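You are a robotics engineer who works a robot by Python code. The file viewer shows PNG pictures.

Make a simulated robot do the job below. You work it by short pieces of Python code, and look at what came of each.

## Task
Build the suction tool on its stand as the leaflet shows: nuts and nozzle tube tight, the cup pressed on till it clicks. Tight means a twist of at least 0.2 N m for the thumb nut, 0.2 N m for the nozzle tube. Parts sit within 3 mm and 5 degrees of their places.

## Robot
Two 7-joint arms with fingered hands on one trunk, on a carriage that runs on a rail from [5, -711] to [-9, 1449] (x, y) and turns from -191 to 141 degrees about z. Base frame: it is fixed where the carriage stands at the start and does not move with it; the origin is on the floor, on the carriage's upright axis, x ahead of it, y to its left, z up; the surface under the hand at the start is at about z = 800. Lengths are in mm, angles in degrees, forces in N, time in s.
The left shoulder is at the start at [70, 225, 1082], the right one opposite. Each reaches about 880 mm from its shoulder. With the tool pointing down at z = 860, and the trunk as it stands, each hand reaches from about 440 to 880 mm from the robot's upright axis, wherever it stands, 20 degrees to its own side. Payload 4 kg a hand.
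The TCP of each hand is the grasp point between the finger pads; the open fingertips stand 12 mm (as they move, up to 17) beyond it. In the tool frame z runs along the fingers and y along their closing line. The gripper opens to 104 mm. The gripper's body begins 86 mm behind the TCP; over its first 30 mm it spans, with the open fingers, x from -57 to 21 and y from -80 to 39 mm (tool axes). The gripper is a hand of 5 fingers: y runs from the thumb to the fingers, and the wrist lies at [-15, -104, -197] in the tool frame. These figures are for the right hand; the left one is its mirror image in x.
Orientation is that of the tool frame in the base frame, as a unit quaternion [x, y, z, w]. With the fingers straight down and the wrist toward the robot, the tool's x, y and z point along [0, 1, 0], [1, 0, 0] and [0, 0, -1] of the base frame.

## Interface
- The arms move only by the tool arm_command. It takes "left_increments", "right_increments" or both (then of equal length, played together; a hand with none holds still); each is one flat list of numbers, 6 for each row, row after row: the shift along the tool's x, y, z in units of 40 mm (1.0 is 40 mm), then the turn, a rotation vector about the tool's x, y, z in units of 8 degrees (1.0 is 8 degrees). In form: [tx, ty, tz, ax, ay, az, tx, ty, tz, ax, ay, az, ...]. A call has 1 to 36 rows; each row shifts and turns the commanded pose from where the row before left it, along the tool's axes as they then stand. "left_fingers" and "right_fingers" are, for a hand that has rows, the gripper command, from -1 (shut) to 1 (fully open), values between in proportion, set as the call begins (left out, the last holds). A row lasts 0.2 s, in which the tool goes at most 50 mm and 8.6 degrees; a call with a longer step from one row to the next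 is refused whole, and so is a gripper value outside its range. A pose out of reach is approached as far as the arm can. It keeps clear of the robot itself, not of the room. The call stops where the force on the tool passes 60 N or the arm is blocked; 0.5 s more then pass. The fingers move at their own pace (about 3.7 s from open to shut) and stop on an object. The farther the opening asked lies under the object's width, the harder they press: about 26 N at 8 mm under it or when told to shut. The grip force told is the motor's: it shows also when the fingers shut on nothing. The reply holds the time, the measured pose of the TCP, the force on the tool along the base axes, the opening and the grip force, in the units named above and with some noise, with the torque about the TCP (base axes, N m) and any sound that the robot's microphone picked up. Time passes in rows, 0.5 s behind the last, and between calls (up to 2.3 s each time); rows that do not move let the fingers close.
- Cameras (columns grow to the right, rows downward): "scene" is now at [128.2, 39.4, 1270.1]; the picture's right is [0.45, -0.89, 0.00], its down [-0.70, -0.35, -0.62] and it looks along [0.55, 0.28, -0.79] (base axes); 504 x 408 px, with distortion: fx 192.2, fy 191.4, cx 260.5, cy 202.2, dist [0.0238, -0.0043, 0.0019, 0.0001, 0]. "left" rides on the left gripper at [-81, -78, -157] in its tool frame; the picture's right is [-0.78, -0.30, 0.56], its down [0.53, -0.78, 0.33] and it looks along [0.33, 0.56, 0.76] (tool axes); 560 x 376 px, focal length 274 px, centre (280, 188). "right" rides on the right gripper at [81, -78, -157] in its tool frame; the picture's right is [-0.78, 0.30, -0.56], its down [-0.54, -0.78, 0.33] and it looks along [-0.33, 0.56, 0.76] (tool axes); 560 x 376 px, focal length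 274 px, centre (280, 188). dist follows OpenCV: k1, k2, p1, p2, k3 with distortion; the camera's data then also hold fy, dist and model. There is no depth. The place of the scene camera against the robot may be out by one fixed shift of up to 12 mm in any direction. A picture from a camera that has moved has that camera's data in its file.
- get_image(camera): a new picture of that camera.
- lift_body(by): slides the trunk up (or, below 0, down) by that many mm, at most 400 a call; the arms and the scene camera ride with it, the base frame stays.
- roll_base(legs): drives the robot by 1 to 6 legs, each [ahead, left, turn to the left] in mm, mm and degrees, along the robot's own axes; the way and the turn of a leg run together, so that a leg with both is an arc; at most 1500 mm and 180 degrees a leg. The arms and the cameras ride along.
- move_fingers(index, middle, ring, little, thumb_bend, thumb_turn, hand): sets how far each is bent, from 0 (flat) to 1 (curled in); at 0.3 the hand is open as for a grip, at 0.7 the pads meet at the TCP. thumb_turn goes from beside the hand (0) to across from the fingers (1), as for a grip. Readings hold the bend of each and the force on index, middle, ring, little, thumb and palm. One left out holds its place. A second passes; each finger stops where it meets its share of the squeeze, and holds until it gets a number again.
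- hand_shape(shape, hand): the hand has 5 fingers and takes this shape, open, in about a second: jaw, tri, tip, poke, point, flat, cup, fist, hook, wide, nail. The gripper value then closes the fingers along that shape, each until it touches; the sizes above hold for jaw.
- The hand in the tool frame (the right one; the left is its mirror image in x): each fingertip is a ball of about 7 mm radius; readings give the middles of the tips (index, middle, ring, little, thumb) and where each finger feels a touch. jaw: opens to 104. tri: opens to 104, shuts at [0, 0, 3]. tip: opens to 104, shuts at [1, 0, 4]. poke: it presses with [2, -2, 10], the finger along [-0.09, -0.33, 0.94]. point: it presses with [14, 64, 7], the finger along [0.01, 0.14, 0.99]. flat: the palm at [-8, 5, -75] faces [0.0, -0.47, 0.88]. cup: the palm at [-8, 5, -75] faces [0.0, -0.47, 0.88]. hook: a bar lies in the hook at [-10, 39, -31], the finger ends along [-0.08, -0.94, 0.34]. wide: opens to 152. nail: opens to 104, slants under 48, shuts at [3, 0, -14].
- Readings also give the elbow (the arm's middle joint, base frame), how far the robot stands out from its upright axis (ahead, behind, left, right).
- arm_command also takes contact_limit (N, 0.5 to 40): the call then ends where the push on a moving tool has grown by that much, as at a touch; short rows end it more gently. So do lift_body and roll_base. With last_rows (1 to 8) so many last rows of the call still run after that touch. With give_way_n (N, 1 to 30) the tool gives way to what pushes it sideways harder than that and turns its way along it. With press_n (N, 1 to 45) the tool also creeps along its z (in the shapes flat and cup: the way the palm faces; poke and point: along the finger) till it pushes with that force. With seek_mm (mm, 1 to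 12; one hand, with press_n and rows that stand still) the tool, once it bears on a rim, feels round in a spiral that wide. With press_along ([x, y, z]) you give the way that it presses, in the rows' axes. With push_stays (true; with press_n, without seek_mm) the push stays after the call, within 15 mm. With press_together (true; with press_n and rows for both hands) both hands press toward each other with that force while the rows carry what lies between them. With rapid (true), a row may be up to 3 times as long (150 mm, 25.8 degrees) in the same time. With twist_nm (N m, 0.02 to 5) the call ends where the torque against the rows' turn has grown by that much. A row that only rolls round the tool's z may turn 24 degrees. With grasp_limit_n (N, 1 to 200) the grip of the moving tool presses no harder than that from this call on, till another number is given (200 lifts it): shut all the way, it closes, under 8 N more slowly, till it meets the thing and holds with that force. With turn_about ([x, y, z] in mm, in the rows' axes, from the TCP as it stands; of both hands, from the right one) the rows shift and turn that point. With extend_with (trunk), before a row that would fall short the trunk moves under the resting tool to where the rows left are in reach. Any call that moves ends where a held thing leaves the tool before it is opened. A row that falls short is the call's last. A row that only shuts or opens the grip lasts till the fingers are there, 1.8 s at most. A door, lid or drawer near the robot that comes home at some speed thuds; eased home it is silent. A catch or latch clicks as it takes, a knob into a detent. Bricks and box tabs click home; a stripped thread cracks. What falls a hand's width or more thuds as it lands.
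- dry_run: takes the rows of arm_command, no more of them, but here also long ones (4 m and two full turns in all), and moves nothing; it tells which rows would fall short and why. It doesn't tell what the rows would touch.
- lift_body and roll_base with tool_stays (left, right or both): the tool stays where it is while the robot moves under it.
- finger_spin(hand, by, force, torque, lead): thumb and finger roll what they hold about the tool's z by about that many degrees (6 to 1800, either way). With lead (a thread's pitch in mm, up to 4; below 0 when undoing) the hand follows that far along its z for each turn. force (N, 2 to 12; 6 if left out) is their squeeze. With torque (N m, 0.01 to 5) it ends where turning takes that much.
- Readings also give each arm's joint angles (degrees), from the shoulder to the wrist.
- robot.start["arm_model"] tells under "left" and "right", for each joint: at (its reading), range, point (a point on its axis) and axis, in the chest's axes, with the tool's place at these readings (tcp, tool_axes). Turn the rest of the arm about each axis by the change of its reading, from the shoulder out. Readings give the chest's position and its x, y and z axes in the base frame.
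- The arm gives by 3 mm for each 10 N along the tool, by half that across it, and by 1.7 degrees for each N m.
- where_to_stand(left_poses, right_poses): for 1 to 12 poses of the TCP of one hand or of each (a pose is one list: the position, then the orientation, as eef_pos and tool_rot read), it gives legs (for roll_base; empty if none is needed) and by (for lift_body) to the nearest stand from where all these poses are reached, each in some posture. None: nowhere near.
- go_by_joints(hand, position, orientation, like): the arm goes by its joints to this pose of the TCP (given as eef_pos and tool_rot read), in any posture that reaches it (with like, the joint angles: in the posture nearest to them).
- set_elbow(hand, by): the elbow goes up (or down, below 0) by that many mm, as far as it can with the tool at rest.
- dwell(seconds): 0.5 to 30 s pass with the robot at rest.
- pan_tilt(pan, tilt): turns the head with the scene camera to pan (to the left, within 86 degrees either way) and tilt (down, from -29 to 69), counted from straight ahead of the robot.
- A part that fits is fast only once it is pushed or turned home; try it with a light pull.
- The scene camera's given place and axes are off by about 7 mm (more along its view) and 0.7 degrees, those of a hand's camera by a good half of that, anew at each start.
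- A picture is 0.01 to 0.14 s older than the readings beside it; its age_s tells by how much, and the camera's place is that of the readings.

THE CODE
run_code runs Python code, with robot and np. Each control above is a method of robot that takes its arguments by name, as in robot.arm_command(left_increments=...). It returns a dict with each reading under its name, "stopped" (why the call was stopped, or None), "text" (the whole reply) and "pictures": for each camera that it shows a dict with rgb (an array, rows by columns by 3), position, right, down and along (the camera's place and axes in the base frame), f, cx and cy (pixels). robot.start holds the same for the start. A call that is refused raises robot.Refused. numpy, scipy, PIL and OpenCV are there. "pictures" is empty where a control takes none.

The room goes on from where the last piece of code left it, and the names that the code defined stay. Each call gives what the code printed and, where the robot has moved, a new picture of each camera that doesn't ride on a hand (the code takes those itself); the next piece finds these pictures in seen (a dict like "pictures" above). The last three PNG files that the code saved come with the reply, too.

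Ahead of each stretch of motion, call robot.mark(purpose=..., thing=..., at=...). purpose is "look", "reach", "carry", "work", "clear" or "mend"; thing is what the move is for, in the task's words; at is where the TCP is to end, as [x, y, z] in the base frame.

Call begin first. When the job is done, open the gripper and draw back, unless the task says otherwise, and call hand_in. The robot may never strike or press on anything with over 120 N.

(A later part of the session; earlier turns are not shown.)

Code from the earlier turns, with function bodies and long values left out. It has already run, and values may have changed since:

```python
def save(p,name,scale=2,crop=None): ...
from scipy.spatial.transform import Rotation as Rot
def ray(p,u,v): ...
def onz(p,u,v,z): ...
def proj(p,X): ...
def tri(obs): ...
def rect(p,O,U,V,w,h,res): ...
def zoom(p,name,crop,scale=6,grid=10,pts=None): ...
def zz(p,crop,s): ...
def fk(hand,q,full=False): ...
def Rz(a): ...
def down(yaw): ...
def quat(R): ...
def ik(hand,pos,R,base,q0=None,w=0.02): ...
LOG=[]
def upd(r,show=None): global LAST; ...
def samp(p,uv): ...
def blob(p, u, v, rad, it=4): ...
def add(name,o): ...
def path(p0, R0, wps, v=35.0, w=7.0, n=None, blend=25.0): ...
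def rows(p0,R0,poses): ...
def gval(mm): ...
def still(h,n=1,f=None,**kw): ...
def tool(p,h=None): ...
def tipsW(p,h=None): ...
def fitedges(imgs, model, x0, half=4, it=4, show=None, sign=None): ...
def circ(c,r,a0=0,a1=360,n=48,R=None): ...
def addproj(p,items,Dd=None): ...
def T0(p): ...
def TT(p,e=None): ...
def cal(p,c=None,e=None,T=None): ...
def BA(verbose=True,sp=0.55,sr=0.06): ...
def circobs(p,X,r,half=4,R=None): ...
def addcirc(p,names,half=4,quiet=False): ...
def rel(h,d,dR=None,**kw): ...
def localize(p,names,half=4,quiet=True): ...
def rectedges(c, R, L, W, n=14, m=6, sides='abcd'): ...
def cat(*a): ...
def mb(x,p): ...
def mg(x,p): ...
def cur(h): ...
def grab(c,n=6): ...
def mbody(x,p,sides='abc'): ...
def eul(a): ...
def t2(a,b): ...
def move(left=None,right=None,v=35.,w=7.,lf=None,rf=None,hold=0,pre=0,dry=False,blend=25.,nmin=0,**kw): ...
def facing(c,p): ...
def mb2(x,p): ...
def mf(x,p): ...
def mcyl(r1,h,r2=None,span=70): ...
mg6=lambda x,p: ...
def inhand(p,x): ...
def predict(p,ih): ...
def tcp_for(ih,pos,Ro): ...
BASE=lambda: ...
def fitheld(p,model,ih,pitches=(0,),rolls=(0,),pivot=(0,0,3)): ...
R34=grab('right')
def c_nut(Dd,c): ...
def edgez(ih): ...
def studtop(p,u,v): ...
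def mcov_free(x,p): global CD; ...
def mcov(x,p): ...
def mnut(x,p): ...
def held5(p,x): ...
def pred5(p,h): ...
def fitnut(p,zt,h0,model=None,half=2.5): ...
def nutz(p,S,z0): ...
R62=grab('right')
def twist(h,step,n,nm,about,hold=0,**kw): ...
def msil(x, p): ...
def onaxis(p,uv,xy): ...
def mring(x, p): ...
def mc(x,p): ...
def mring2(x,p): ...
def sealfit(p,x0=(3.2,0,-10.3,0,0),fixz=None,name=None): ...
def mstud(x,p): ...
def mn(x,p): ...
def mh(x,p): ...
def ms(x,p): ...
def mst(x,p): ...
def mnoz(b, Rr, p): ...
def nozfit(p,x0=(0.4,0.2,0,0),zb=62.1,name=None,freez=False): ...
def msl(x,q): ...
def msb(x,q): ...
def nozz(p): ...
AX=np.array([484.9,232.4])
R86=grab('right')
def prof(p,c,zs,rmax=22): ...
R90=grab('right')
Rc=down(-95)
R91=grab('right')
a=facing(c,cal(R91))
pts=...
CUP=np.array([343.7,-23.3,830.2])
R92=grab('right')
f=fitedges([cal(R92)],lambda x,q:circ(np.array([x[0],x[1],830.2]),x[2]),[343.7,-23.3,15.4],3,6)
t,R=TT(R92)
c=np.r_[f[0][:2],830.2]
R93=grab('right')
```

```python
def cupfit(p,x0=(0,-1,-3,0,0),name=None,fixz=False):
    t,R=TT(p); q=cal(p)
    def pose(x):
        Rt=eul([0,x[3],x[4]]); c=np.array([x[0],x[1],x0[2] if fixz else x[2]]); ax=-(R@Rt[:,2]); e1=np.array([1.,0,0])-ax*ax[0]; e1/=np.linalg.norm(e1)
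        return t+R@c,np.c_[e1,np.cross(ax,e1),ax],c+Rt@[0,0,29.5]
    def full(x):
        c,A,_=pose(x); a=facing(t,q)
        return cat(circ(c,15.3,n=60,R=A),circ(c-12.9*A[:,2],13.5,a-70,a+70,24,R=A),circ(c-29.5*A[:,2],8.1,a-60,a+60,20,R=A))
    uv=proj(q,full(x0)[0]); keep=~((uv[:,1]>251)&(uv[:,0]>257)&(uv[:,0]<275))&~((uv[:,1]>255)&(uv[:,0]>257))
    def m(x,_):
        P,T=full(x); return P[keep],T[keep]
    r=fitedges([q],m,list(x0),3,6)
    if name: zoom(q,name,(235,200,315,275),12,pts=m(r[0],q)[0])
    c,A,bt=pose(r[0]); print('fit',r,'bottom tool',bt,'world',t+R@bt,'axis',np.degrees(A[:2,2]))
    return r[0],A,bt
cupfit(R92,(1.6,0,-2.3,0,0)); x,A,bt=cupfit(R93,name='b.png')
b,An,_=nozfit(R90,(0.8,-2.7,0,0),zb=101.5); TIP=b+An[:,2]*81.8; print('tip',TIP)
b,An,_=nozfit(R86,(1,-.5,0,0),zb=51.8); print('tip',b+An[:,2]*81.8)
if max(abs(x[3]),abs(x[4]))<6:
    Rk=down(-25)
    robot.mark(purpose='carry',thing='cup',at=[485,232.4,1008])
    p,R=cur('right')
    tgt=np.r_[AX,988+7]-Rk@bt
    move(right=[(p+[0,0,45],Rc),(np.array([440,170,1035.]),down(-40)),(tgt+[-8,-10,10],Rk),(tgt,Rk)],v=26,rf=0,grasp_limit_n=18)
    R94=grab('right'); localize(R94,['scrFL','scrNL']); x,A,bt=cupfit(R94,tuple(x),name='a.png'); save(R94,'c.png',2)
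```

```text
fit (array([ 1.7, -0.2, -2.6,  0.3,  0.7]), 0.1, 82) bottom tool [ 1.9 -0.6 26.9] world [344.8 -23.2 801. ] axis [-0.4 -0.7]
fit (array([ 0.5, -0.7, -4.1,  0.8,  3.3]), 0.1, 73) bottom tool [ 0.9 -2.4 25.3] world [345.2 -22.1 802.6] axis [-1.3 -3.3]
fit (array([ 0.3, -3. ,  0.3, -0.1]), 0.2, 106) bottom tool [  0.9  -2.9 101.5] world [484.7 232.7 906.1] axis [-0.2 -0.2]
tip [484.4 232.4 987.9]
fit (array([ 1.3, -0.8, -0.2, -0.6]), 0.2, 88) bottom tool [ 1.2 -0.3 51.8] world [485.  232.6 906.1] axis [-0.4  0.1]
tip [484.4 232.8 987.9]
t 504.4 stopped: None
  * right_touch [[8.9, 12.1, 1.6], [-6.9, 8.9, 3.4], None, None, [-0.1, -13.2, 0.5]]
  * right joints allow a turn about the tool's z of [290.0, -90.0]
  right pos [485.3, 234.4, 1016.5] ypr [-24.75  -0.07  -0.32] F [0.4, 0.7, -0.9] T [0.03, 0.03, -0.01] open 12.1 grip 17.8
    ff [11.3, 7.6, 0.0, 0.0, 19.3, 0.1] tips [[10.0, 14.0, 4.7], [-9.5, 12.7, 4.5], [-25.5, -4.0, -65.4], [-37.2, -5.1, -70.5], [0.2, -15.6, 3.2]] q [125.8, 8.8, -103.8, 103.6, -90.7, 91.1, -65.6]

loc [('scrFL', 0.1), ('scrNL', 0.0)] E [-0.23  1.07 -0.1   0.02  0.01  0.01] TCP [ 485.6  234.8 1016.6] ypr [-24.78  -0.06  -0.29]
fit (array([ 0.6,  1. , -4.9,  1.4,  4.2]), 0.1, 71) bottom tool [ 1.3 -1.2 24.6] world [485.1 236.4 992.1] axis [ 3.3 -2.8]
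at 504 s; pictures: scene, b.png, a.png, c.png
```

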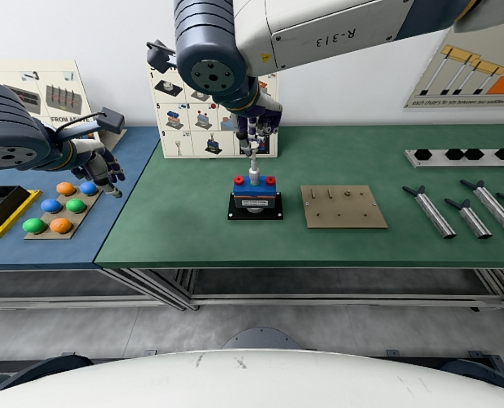

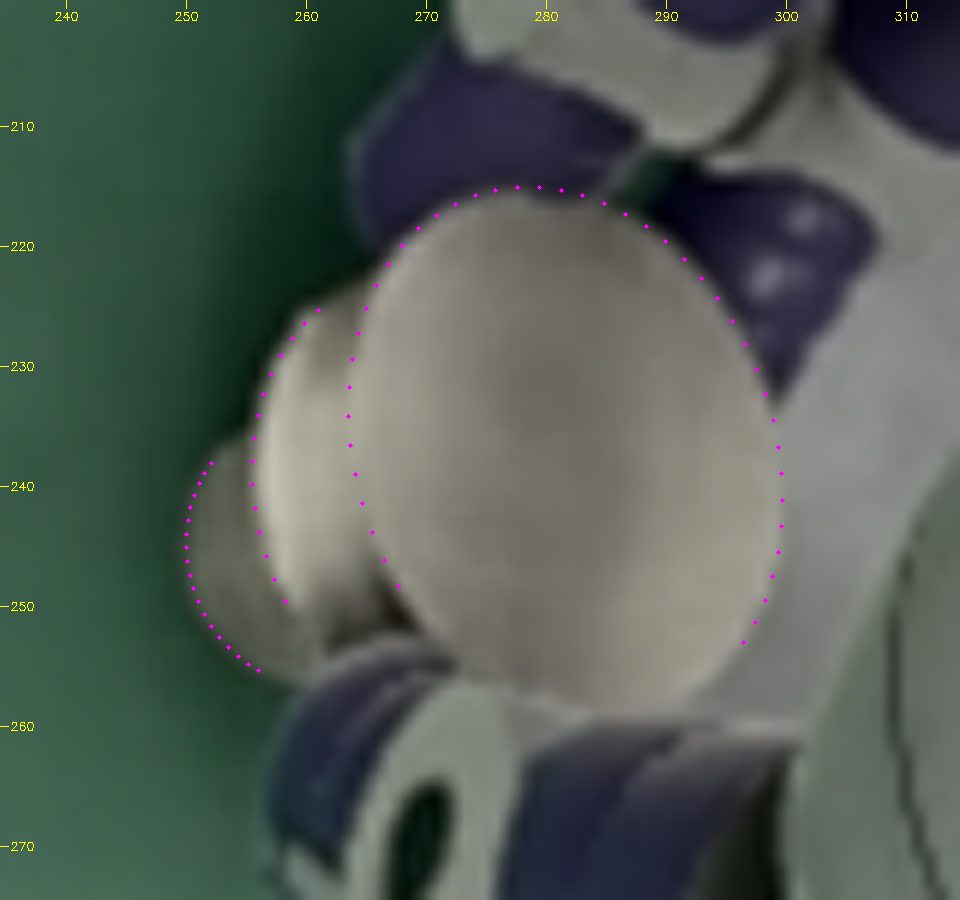

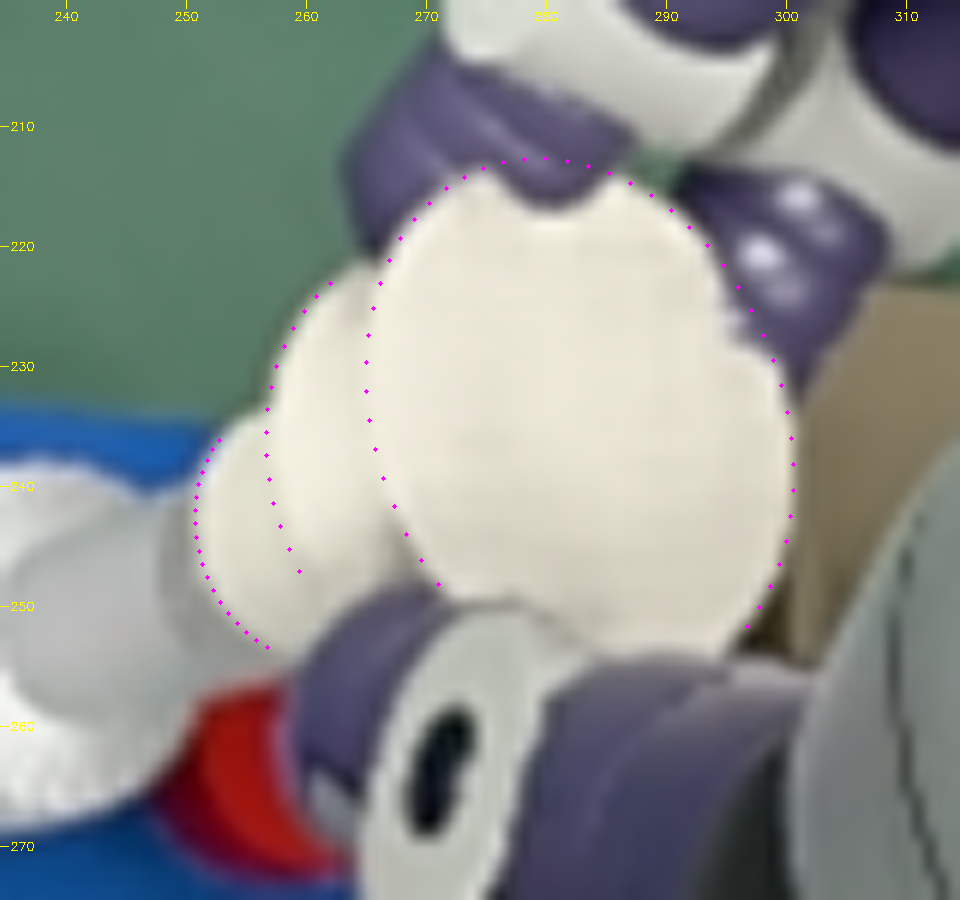

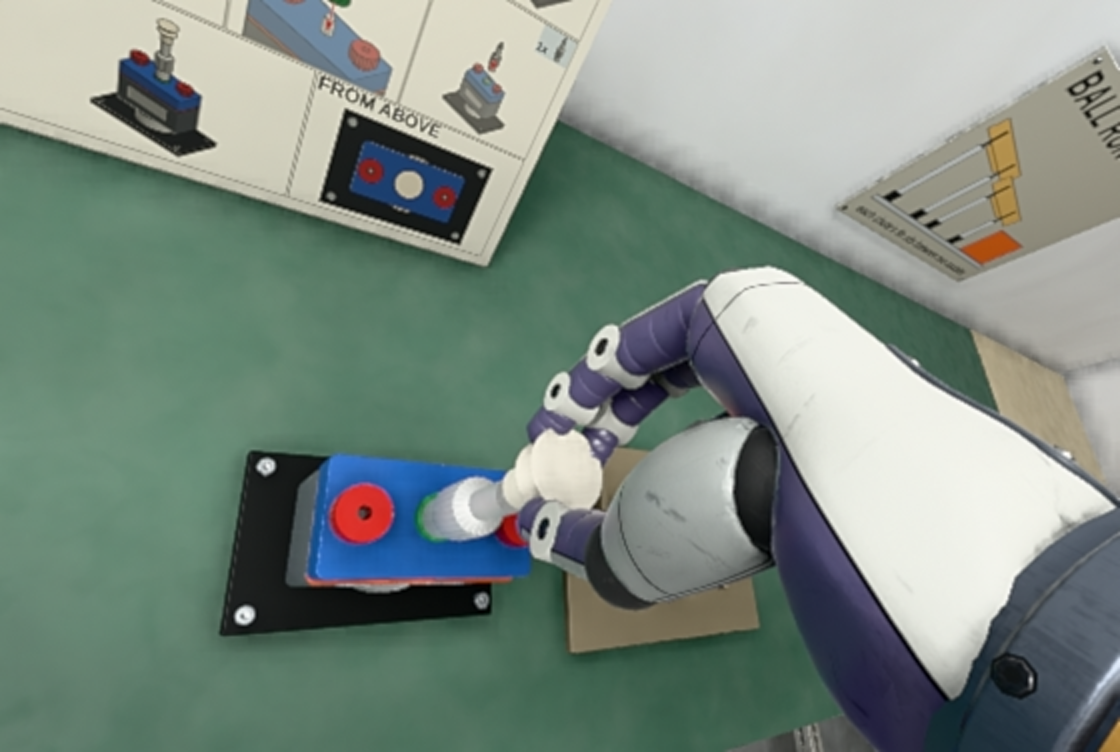

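```python
TIP=np.array([484.5,232.6,987.9])
p,R=cur('right')
ax=A[:,2]; dR=Rot.from_rotvec(np.cross(ax,[0,0,1.])).as_matrix(); R2=dR@R
tgt=TIP+[0,0,2.5]-R2@bt
move(right=[(tgt,R2)],nmin=3)
R95=grab('right'); localize(R95,['scrFL','scrNL']); x,A,bt=cupfit(R95,tuple(x),name='a.png')
def nozxy(p):
    q=cal(p); a=facing(TIP,q)
    print('collar',fitedges([q],lambda x,_:circ(np.array([x[0],x[1],906.1+42.3]),12.7,a-100,a+100,40),[484.6,232.6],2,4))
nozxy(R95); nozxy(R90)
```

```text
t 505.2 stopped: None
  * right_touch [[8.2, 12.2, 0.6], [-6.6, 9.2, 4.5], None, None, [0.4, -12.9, 0.9]]
  * right joints allow a turn about the tool's z of [280.0, -90.0]
  right pos [483.5, 231.1, 1015.4] ypr [-24.63  -4.16  -1.58] F [-0.1, 0.7, -0.6] T [0.0, -0.02, -0.04] open 12.1 grip 17.9
    ff [11.2, 7.5, 0.0, 0.0, 19.4, 0.1] tips [[10.0, 14.0, 4.7], [-9.5, 12.7, 4.5], [-25.5, -4.0, -65.4], [-37.2, -5.1, -70.5], [0.2, -15.6, 3.2]] q [127.0, 7.5, -105.0, 105.1, -92.6, 92.4, -63.8]

loc [('scrFL', 0.1), ('scrNL', 0.1)] E [-0.09  0.84 -0.15  0.02  0.01  0.01] TCP [ 484.3  231.8 1016. ] ypr [-24.63  -4.    -1.5 ]
fit (array([ 0.5,  1.3, -4.6,  1.1,  4.7]), 0.1, 78) bottom tool [ 1.1 -1.1 24.8] world [485.1 232.  991.2] axis [0.7 0.1]
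collar (array([485.1, 232.2]), 0.2, 37)
collar (array([484.6, 232.5]), 0.13, 37)
at 505 s; pictures: scene, a.png
```

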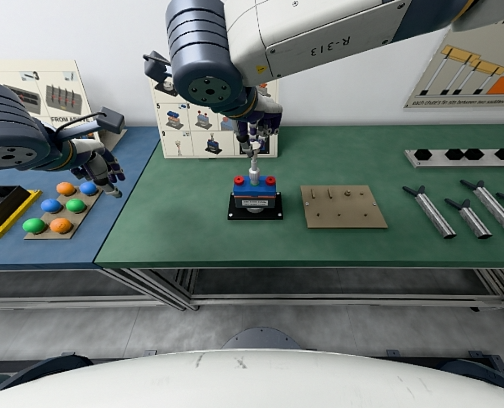

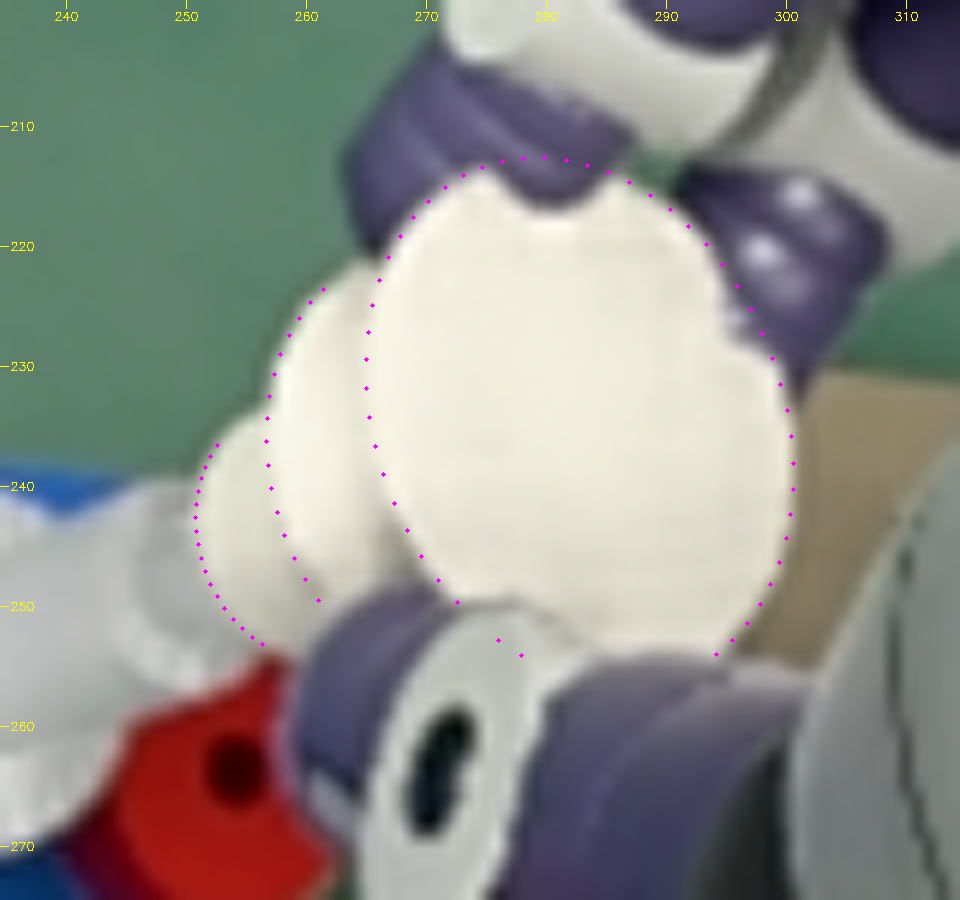

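```python
robot.mark(purpose='work',thing='cup',at=[484.2,232,1002])
r=rel('right',[-0.1,0.3,-15],v=2,contact_limit=6,grasp_limit_n=200,rf=0)
R96=grab('right'); localize(R96,['scrFL','scrNL']); x,A,bt=cupfit(R96,tuple(x),name='a.png'); nozxy(R96)
```

```text
t 507.4 stopped: stopped in row 8 (right hand): the force on the tool changed by as much as was asked; the commanded pose now lies on the row's line, as far along as the tool got
  * right_touch [[6.4, 13.1, 1.8], [-8.6, 9.3, 2.2], None, None, [0.7, -13.1, -0.3]]
  * right joints allow a turn about the tool's z of [280.0, -90.0]
  * stopped in row 8 (right hand) the force on the tool changed by as much as was asked; the commanded pose now lies on the row's line, as far along as the tool got
  right pos [483.4, 233.3, 1005.4] ypr [-24.64  -4.13  -1.42] F [-0.3, 0.9, 0.1] T [0.05, -0.01, -0.01] open 13.7 grip 25.8
    ff [21.0, 12.9, 0.1, 0.0, 28.0, 0.0] tips [[7.8, 14.7, 3.9], [-10.6, 11.4, 3.3], [-24.8, -4.3, -66.0], [-37.2, -5.1, -70.5], [0.0, -16.4, 2.3]] q [126.3, 7.3, -105.5, 105.9, -93.4, 91.9, -62.6]

loc [('scrFL', 0.1), ('scrNL', 0.2)] E [ 0.08 -0.42  0.02 -0.01 -0.    0.01] TCP [ 483.7  232.5 1006. ] ypr [-24.63  -4.05  -1.33]
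fit (array([-0.3,  1.8, -4.7,  2.3,  4.9]), 0.11, 71) bottom tool [ 0.8 -0.7 24.7] world [484.8 232.3 981.3] axis [ 0.3 -1.2]
collar (array([484.8, 232.4]), 0.19, 38)
at 507 s; pictures: scene, a.png
```

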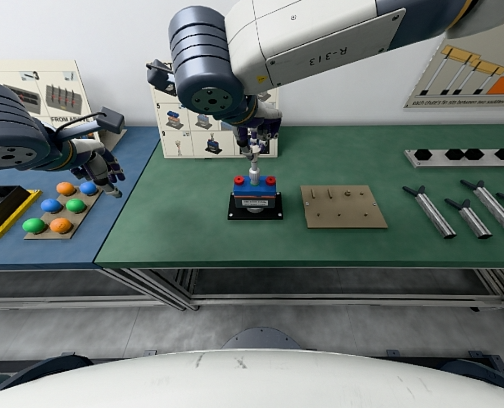

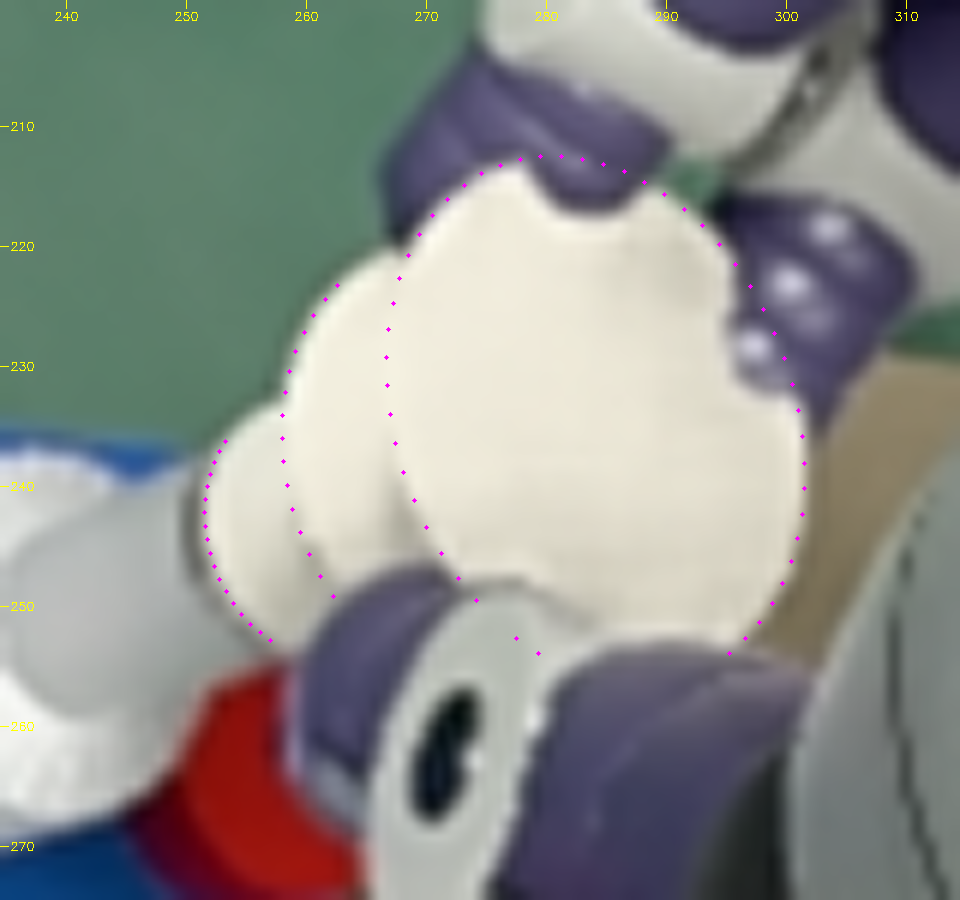

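```python
r=rel('right',[0,0,-14],v=1.2,contact_limit=22)
print([l for l in r['text'].split('\n') if 'sound' in l.lower() or 'click' in l.lower() or 'heard' in l.lower()])
R97=grab('right'); localize(R97,['scrFL','scrNL']); x,A,bt=cupfit(R97,tuple(x),name='a.png'); nozxy(R97)
```

```text
t 510.2 stopped: None
  * right_touch [[6.1, 12.1, 3.0], [-8.6, 9.6, 2.8], None, None, [-2.1, -13.3, 0.9]]
  * right joints allow a turn about the tool's z of [280.0, -90.0]
  * heard snap
  right pos [482.1, 232.8, 1000.9] ypr [-24.71  -4.37  -1.03] F [1.4, 3.6, 15.8] T [0.0, -0.01, 0.01] open 13.8 grip 25.7
    ff [22.8, 16.1, 0.0, 0.0, 32.0, 0.1] tips [[7.8, 14.7, 3.9], [-11.7, 12.1, 3.0], [-24.8, -4.3, -66.0], [-37.2, -5.1, -70.5], [-1.7, -14.9, 2.6]] q [125.6, 7.1, -105.9, 106.3, -94.5, 91.5, -61.5]
['heard: snap']

loc [('scrFL', 0.1), ('scrNL', 0.2)] E [ 0.51  0.28 -0.11  0.01 -0.01 -0.  ] TCP [ 483.4  233.  1001.6] ypr [-24.72  -4.46  -0.85]
fit (array([-1. ,  1.6, -5.7,  2.9,  4.5]), 0.11, 73) bottom tool [ 0.5 -0.7 23.7] world [484.4 232.7 978. ] axis [-0.8 -1.9]
collar (array([484.7, 231.9]), 0.1, 37)
at 510 s; pictures: scene, a.png
```

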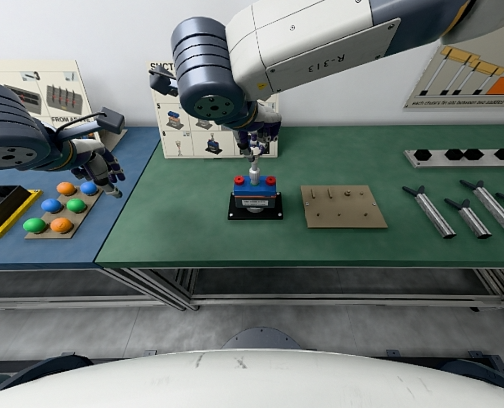

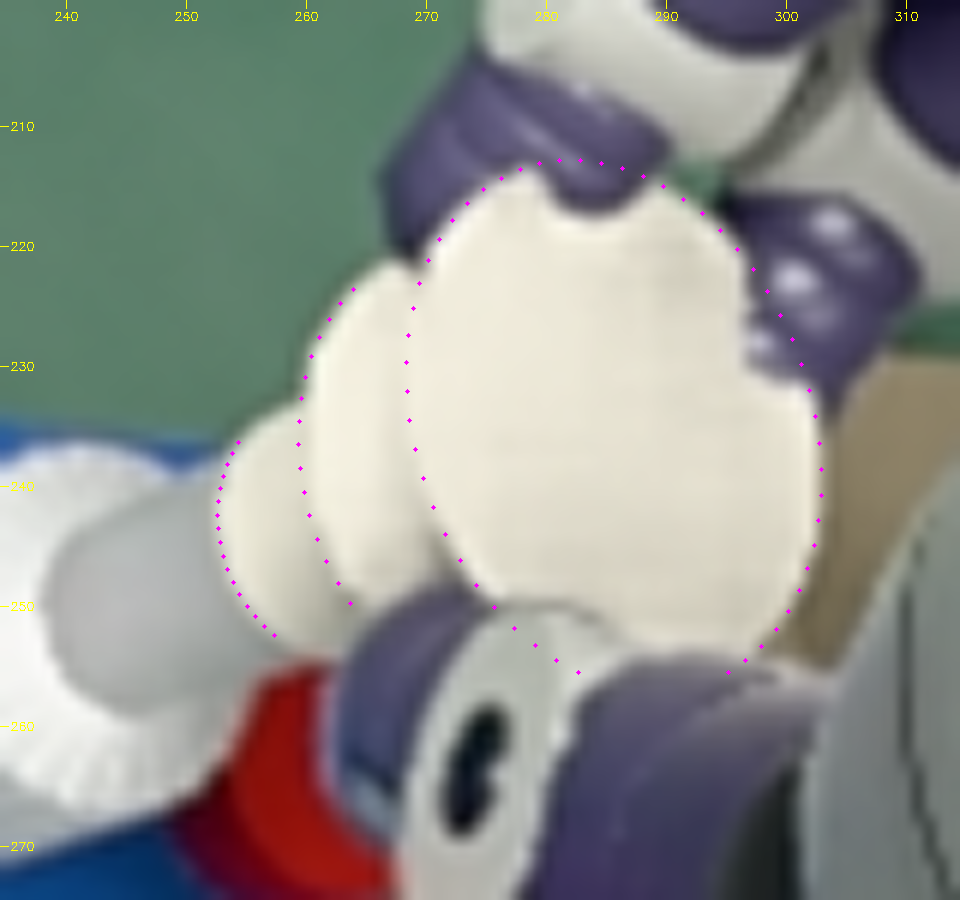

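```python
r=rel('right',[0,0.3,9.3],v=2,hold=3)
R98=grab('right'); localize(R98,['scrFL','scrNL']); x,A,bt=cupfit(R98,tuple(x),name='a.png'); nozxy(R98)
```

```text
t 512.1 stopped: None
  * left_mean force [-0.4, -0.04, 0.13]
  * right_mean force [1.38, 1.63, 0.53]
  * right_touch [[6.2, 12.2, 1.8], [-6.7, 10.5, 2.9], None, None, [-2.0, -12.7, 0.2]]
  * right joints allow a turn about the tool's z of [280.0, -90.0]
  right pos [484.7, 232.1, 1001.3] ypr [-24.7   -4.06  -1.52] F [0.9, 1.9, 0.1] T [0.02, -0.01, -0.03] open 13.1 grip 25.7
    ff [21.1, 19.4, 0.0, 0.0, 27.4, 0.1] tips [[8.8, 12.8, 3.8], [-7.3, 12.8, 3.8], [-24.8, -4.3, -66.0], [-37.2, -5.1, -70.5], [-1.8, -15.8, 1.8]] q [125.8, 7.2, -105.8, 106.2, -93.9, 91.9, -62.0]

loc [('scrFL', 0.2), ('scrNL', 0.1)] E [-0.14  0.09 -0.19  0.    0.01  0.  ] TCP [ 483.9  231.8 1002.2] ypr [-24.7   -4.07  -1.46]
fit (array([-0.6,  1.3, -5.3,  3.9,  5.1]), 0.1, 69) bottom tool [ 1.4 -1.3 24. ] world [484.6 232.4 978.1] axis [-0.1 -2.6]
collar (array([484.9, 231.6]), 0.19, 37)
at 512 s; pictures: scene, a.png
```

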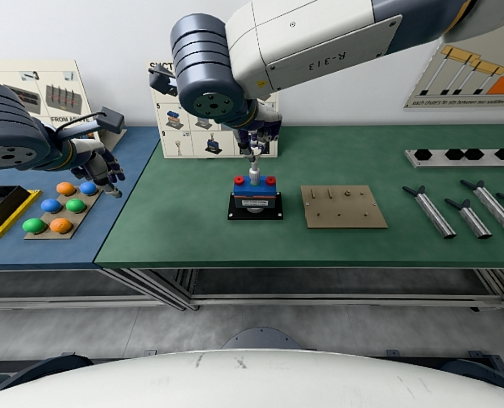

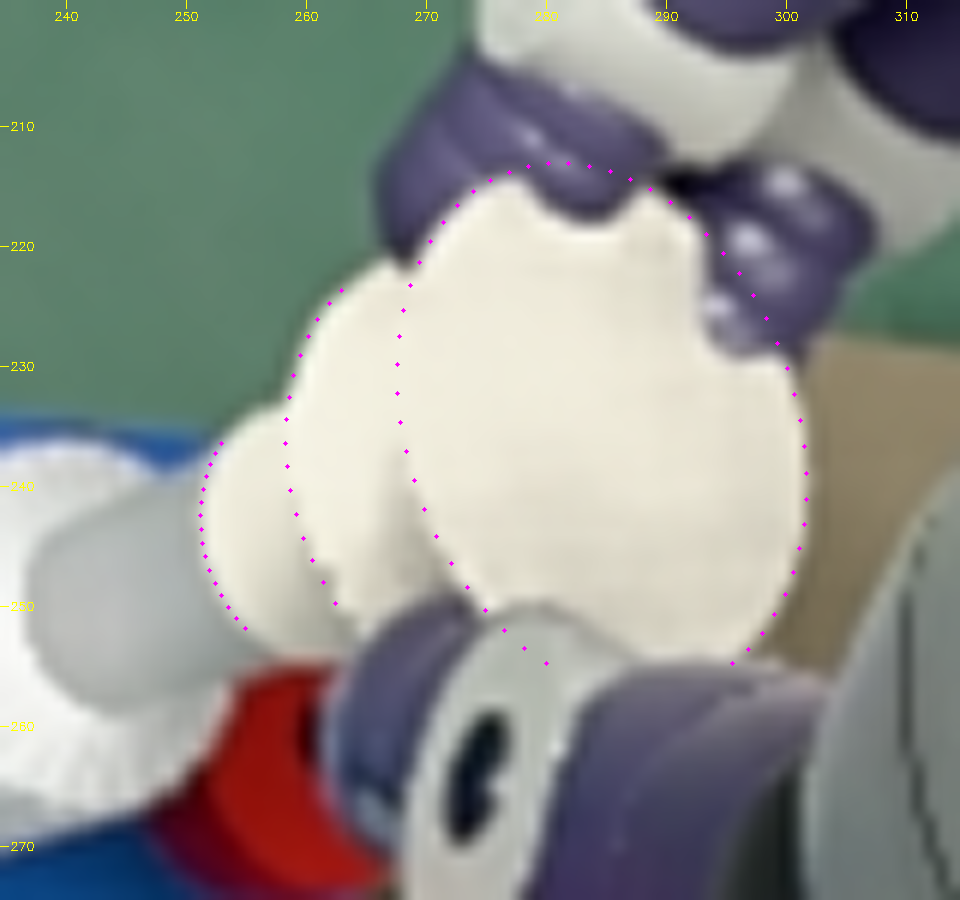

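```python
r=rel('right',[0.3,0.8,1.7],hold=3)
R99=grab('right'); localize(R99,['scrFL','scrNL']); x,A,bt=cupfit(R99,tuple(x),name='a.png'); nozxy(R99); print(fitedges([cal(R99)],mn,[484.2,273.8],2,4))
```

```text
t 513.0 stopped: None
  * left_mean force [0.15, -0.01, -0.12]
  * right_mean force [0.33, 0.57, -3.3]
  * right_touch [[6.2, 11.9, 1.4], [-8.0, 9.5, 3.4], None, None, [-2.1, -13.1, -1.3]]
  * right joints allow a turn about the tool's z of [280.0, -90.0]
  right pos [484.7, 232.2, 1000.4] ypr [-24.69  -4.    -1.61] F [0.0, -0.7, -4.9] T [0.04, 0.02, 0.0] open 13.0 grip 25.9
    ff [20.6, 21.0, 0.1, 0.0, 27.8, 0.1] tips [[8.8, 12.8, 3.8], [-7.3, 12.8, 3.8], [-24.8, -4.3, -66.0], [-37.2, -5.1, -70.5], [-1.8, -15.8, 1.8]] q [125.8, 7.0, -105.7, 105.9, -93.8, 91.9, -62.2]

loc [('scrFL', 0.0), ('scrNL', 0.0)] E [-0.01  0.04  0.04  0.   -0.   -0.  ] TCP [ 484.1  232.4 1001.3] ypr [-24.73  -4.03  -1.5 ]
fit (array([-0.5,  1.1, -5.2,  3.4,  4.9]), 0.1, 70) bottom tool [ 1.2 -1.5 24.1] world [484.6 232.8 977.1] axis [ 0.  -2.1]
collar (array([484.6, 232.5]), 0.19, 37)
(array([483.8, 273.1]), 0.2, 56)
at 513 s; pictures: scene, a.png
```

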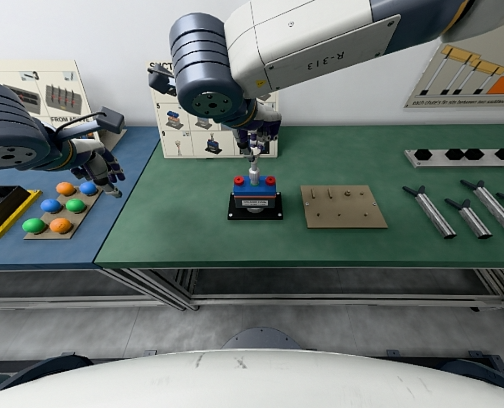

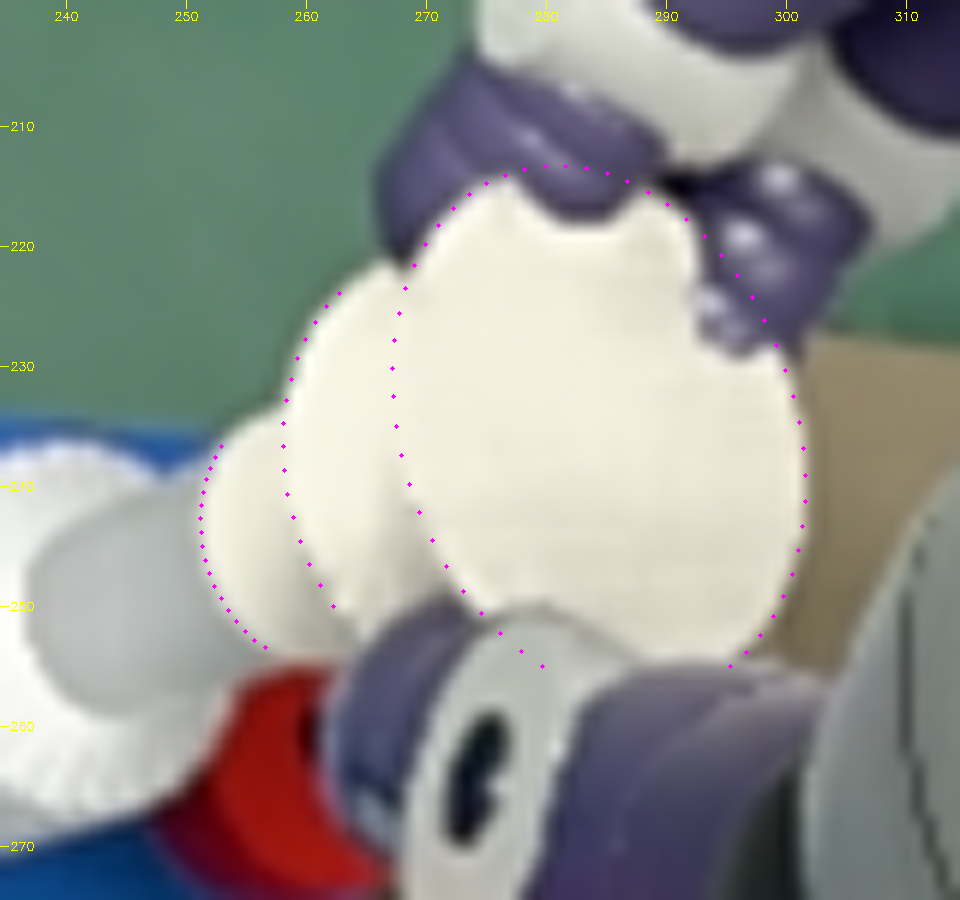

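```python
robot.mark(purpose='clear',thing='cup',at=[470,-60,1020])
p,R=cur('right')
move(right=[(p+[0,0,40],down(-25))],v=20,rf=56,pre=2)
R100=grab('right'); localize(R100,['scrFL','scrNL']); save(R100,'a.png',2)
move(right=[(np.array([480,170,1045.]),down(-27)),(np.array([470,-60,1020.]),down(-35))],v=35)
S=grab('scene'); save(S,'b.png',2); zoom(S,'c.png',(210,135,300,230),10)
```

```text
t 515.7 stopped: None
  * right joints allow a turn about the tool's z of [110.0, -90.0]
  right pos [484.6, 230.3, 1043.4] ypr [-24.81  -0.1   -0.06] F [-0.9, 0.3, 0.9] T [0.0, -0.01, 0.0] open 55.8 grip 0.1
    ff [0.0, 0.0, 0.1, 0.0, 0.1, 0.0] tips [[8.2, 35.2, 4.3], [-9.5, 35.7, 4.2], [-24.6, -6.8, -55.9], [-35.8, -8.3, -61.9], [0.5, -36.1, 3.2]] q [127.7, 10.1, -101.5, 102.5, -88.8, 93.1, -67.9]

loc [('scrFL', 0.1), ('scrNL', 0.1)] E [-0.31  0.56 -0.04  0.02  0.01  0.01] TCP [ 484.   231.2 1043.8] ypr [-24.9   -0.1    0.04]
t 518.2 stopped: None
  * right joints allow a turn about the tool's z of [280.0, -70.0]
  right pos [468.7, -61.2, 1019.2] ypr [-35.08  -0.15   0.05] F [-0.1, -0.8, -0.2] T [0.04, 0.03, -0.01] open 55.8 grip 0.0
    ff [0.0, 0.0, 0.0, 0.1, 0.1, 0.1] tips [[8.2, 35.2, 4.3], [-9.5, 35.7, 4.2], [-24.6, -6.8, -55.9], [-35.8, -8.3, -61.9], [0.5, -36.1, 3.2]] q [132.7, 58.2, -112.4, 126.3, -100.8, 94.6, -83.1]
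at 518 s; pictures: scene, a.png, b.png, c.png
```

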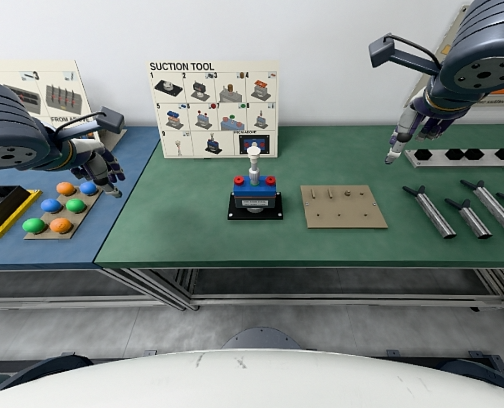

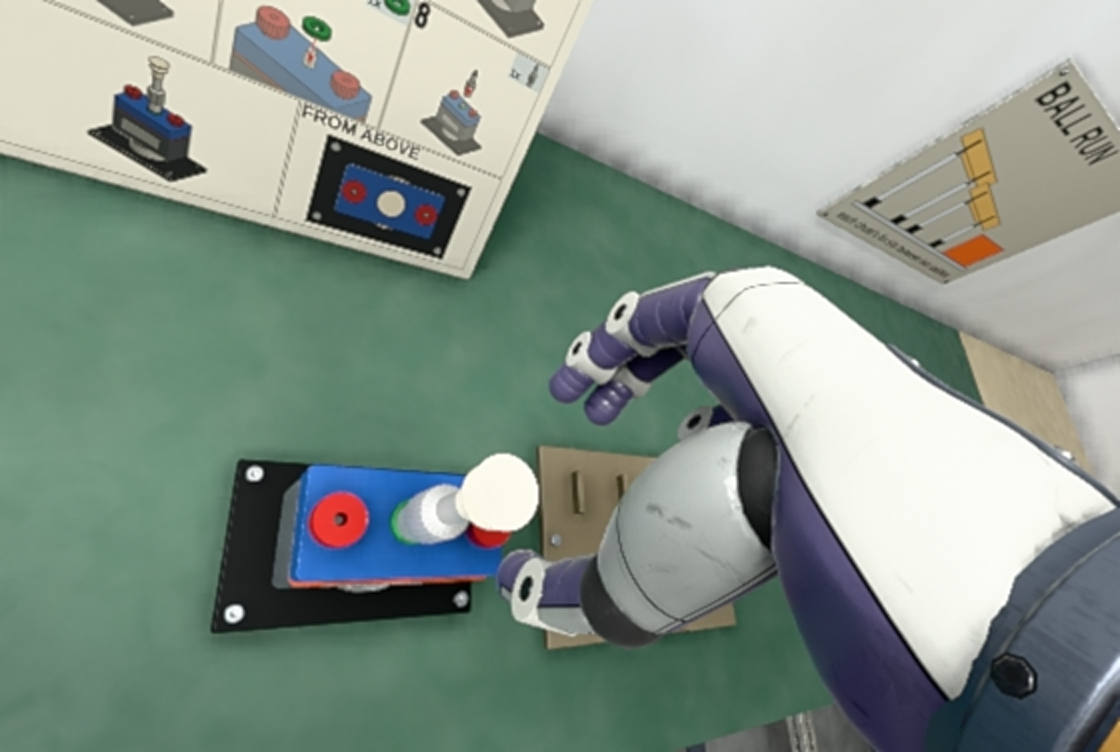

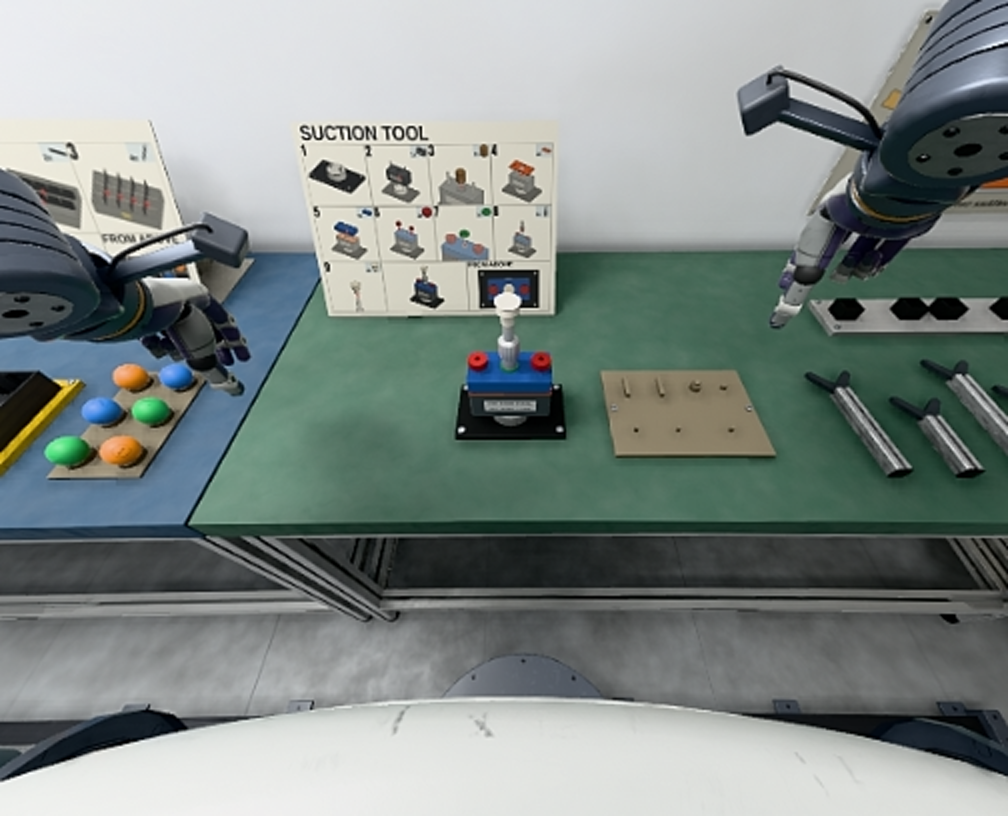

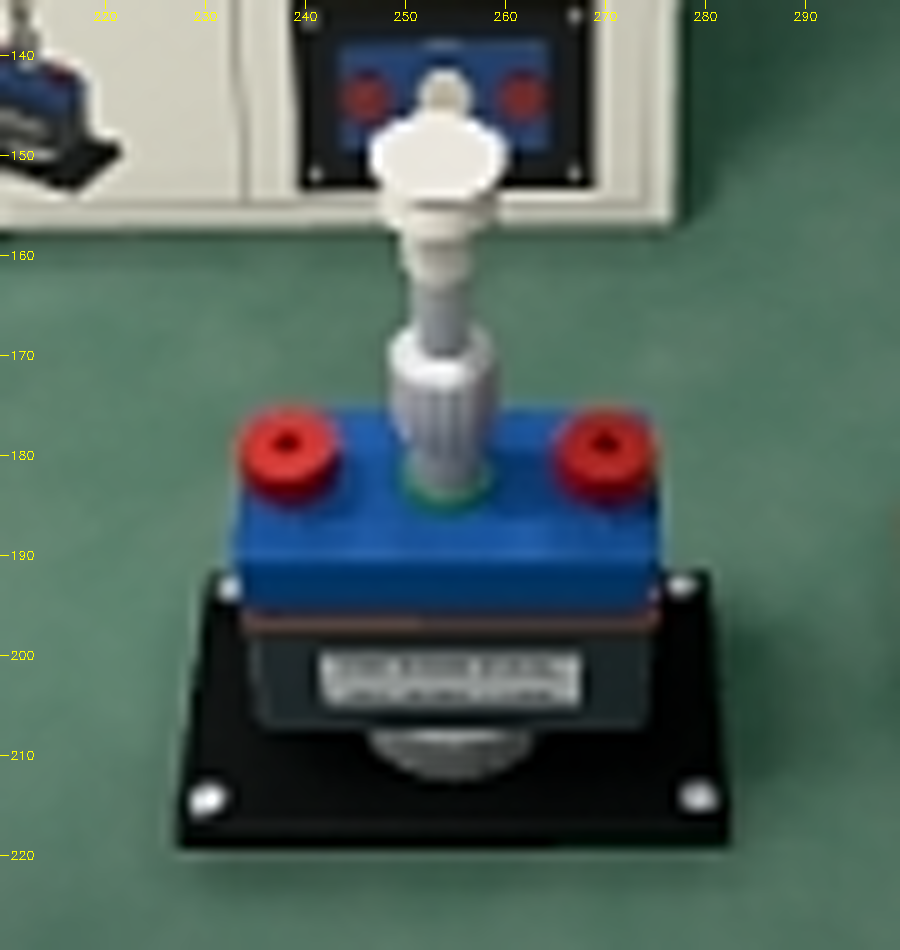

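```python
q=cal(R100); a=facing(TIP,q)
def mcup(x,_):
    A=eul([0,x[3],x[4]]); c=np.array(x[:3]); return cat(circ(c,15.3,n=60,R=A),circ(c-12.9*A[:,2],13.5,a-60,a+60,24,R=A))
print('cup top',fitedges([q],mcup,[484.5,232.6,1007,0,0],3,6)); nozxy(R100); print('left nut',fitedges([q],mn,[484.2,273.8],2,4))
print([(l['time_s'],l['heard']) for l in LOG if 'heard' in l])
print(max(np.linalg.norm(l[h+'_ft_force']) for l in LOG for h in ('left','right') if h+'_ft_force' in l))
```

```text
cup top (array([ 484.3,  233. , 1007.8,   -0.9,   -0.2]), 0.08, 62)
collar (array([484.8, 232.7]), 0.12, 36)
left nut (array([483.8, 272.9]), 0.25, 62)
[(510.2, 'snap')]
16.26530048907797
at 518 s; pictures: none, as the robot has not moved
```

Request:
hand_in()

```text
Handed in.
```

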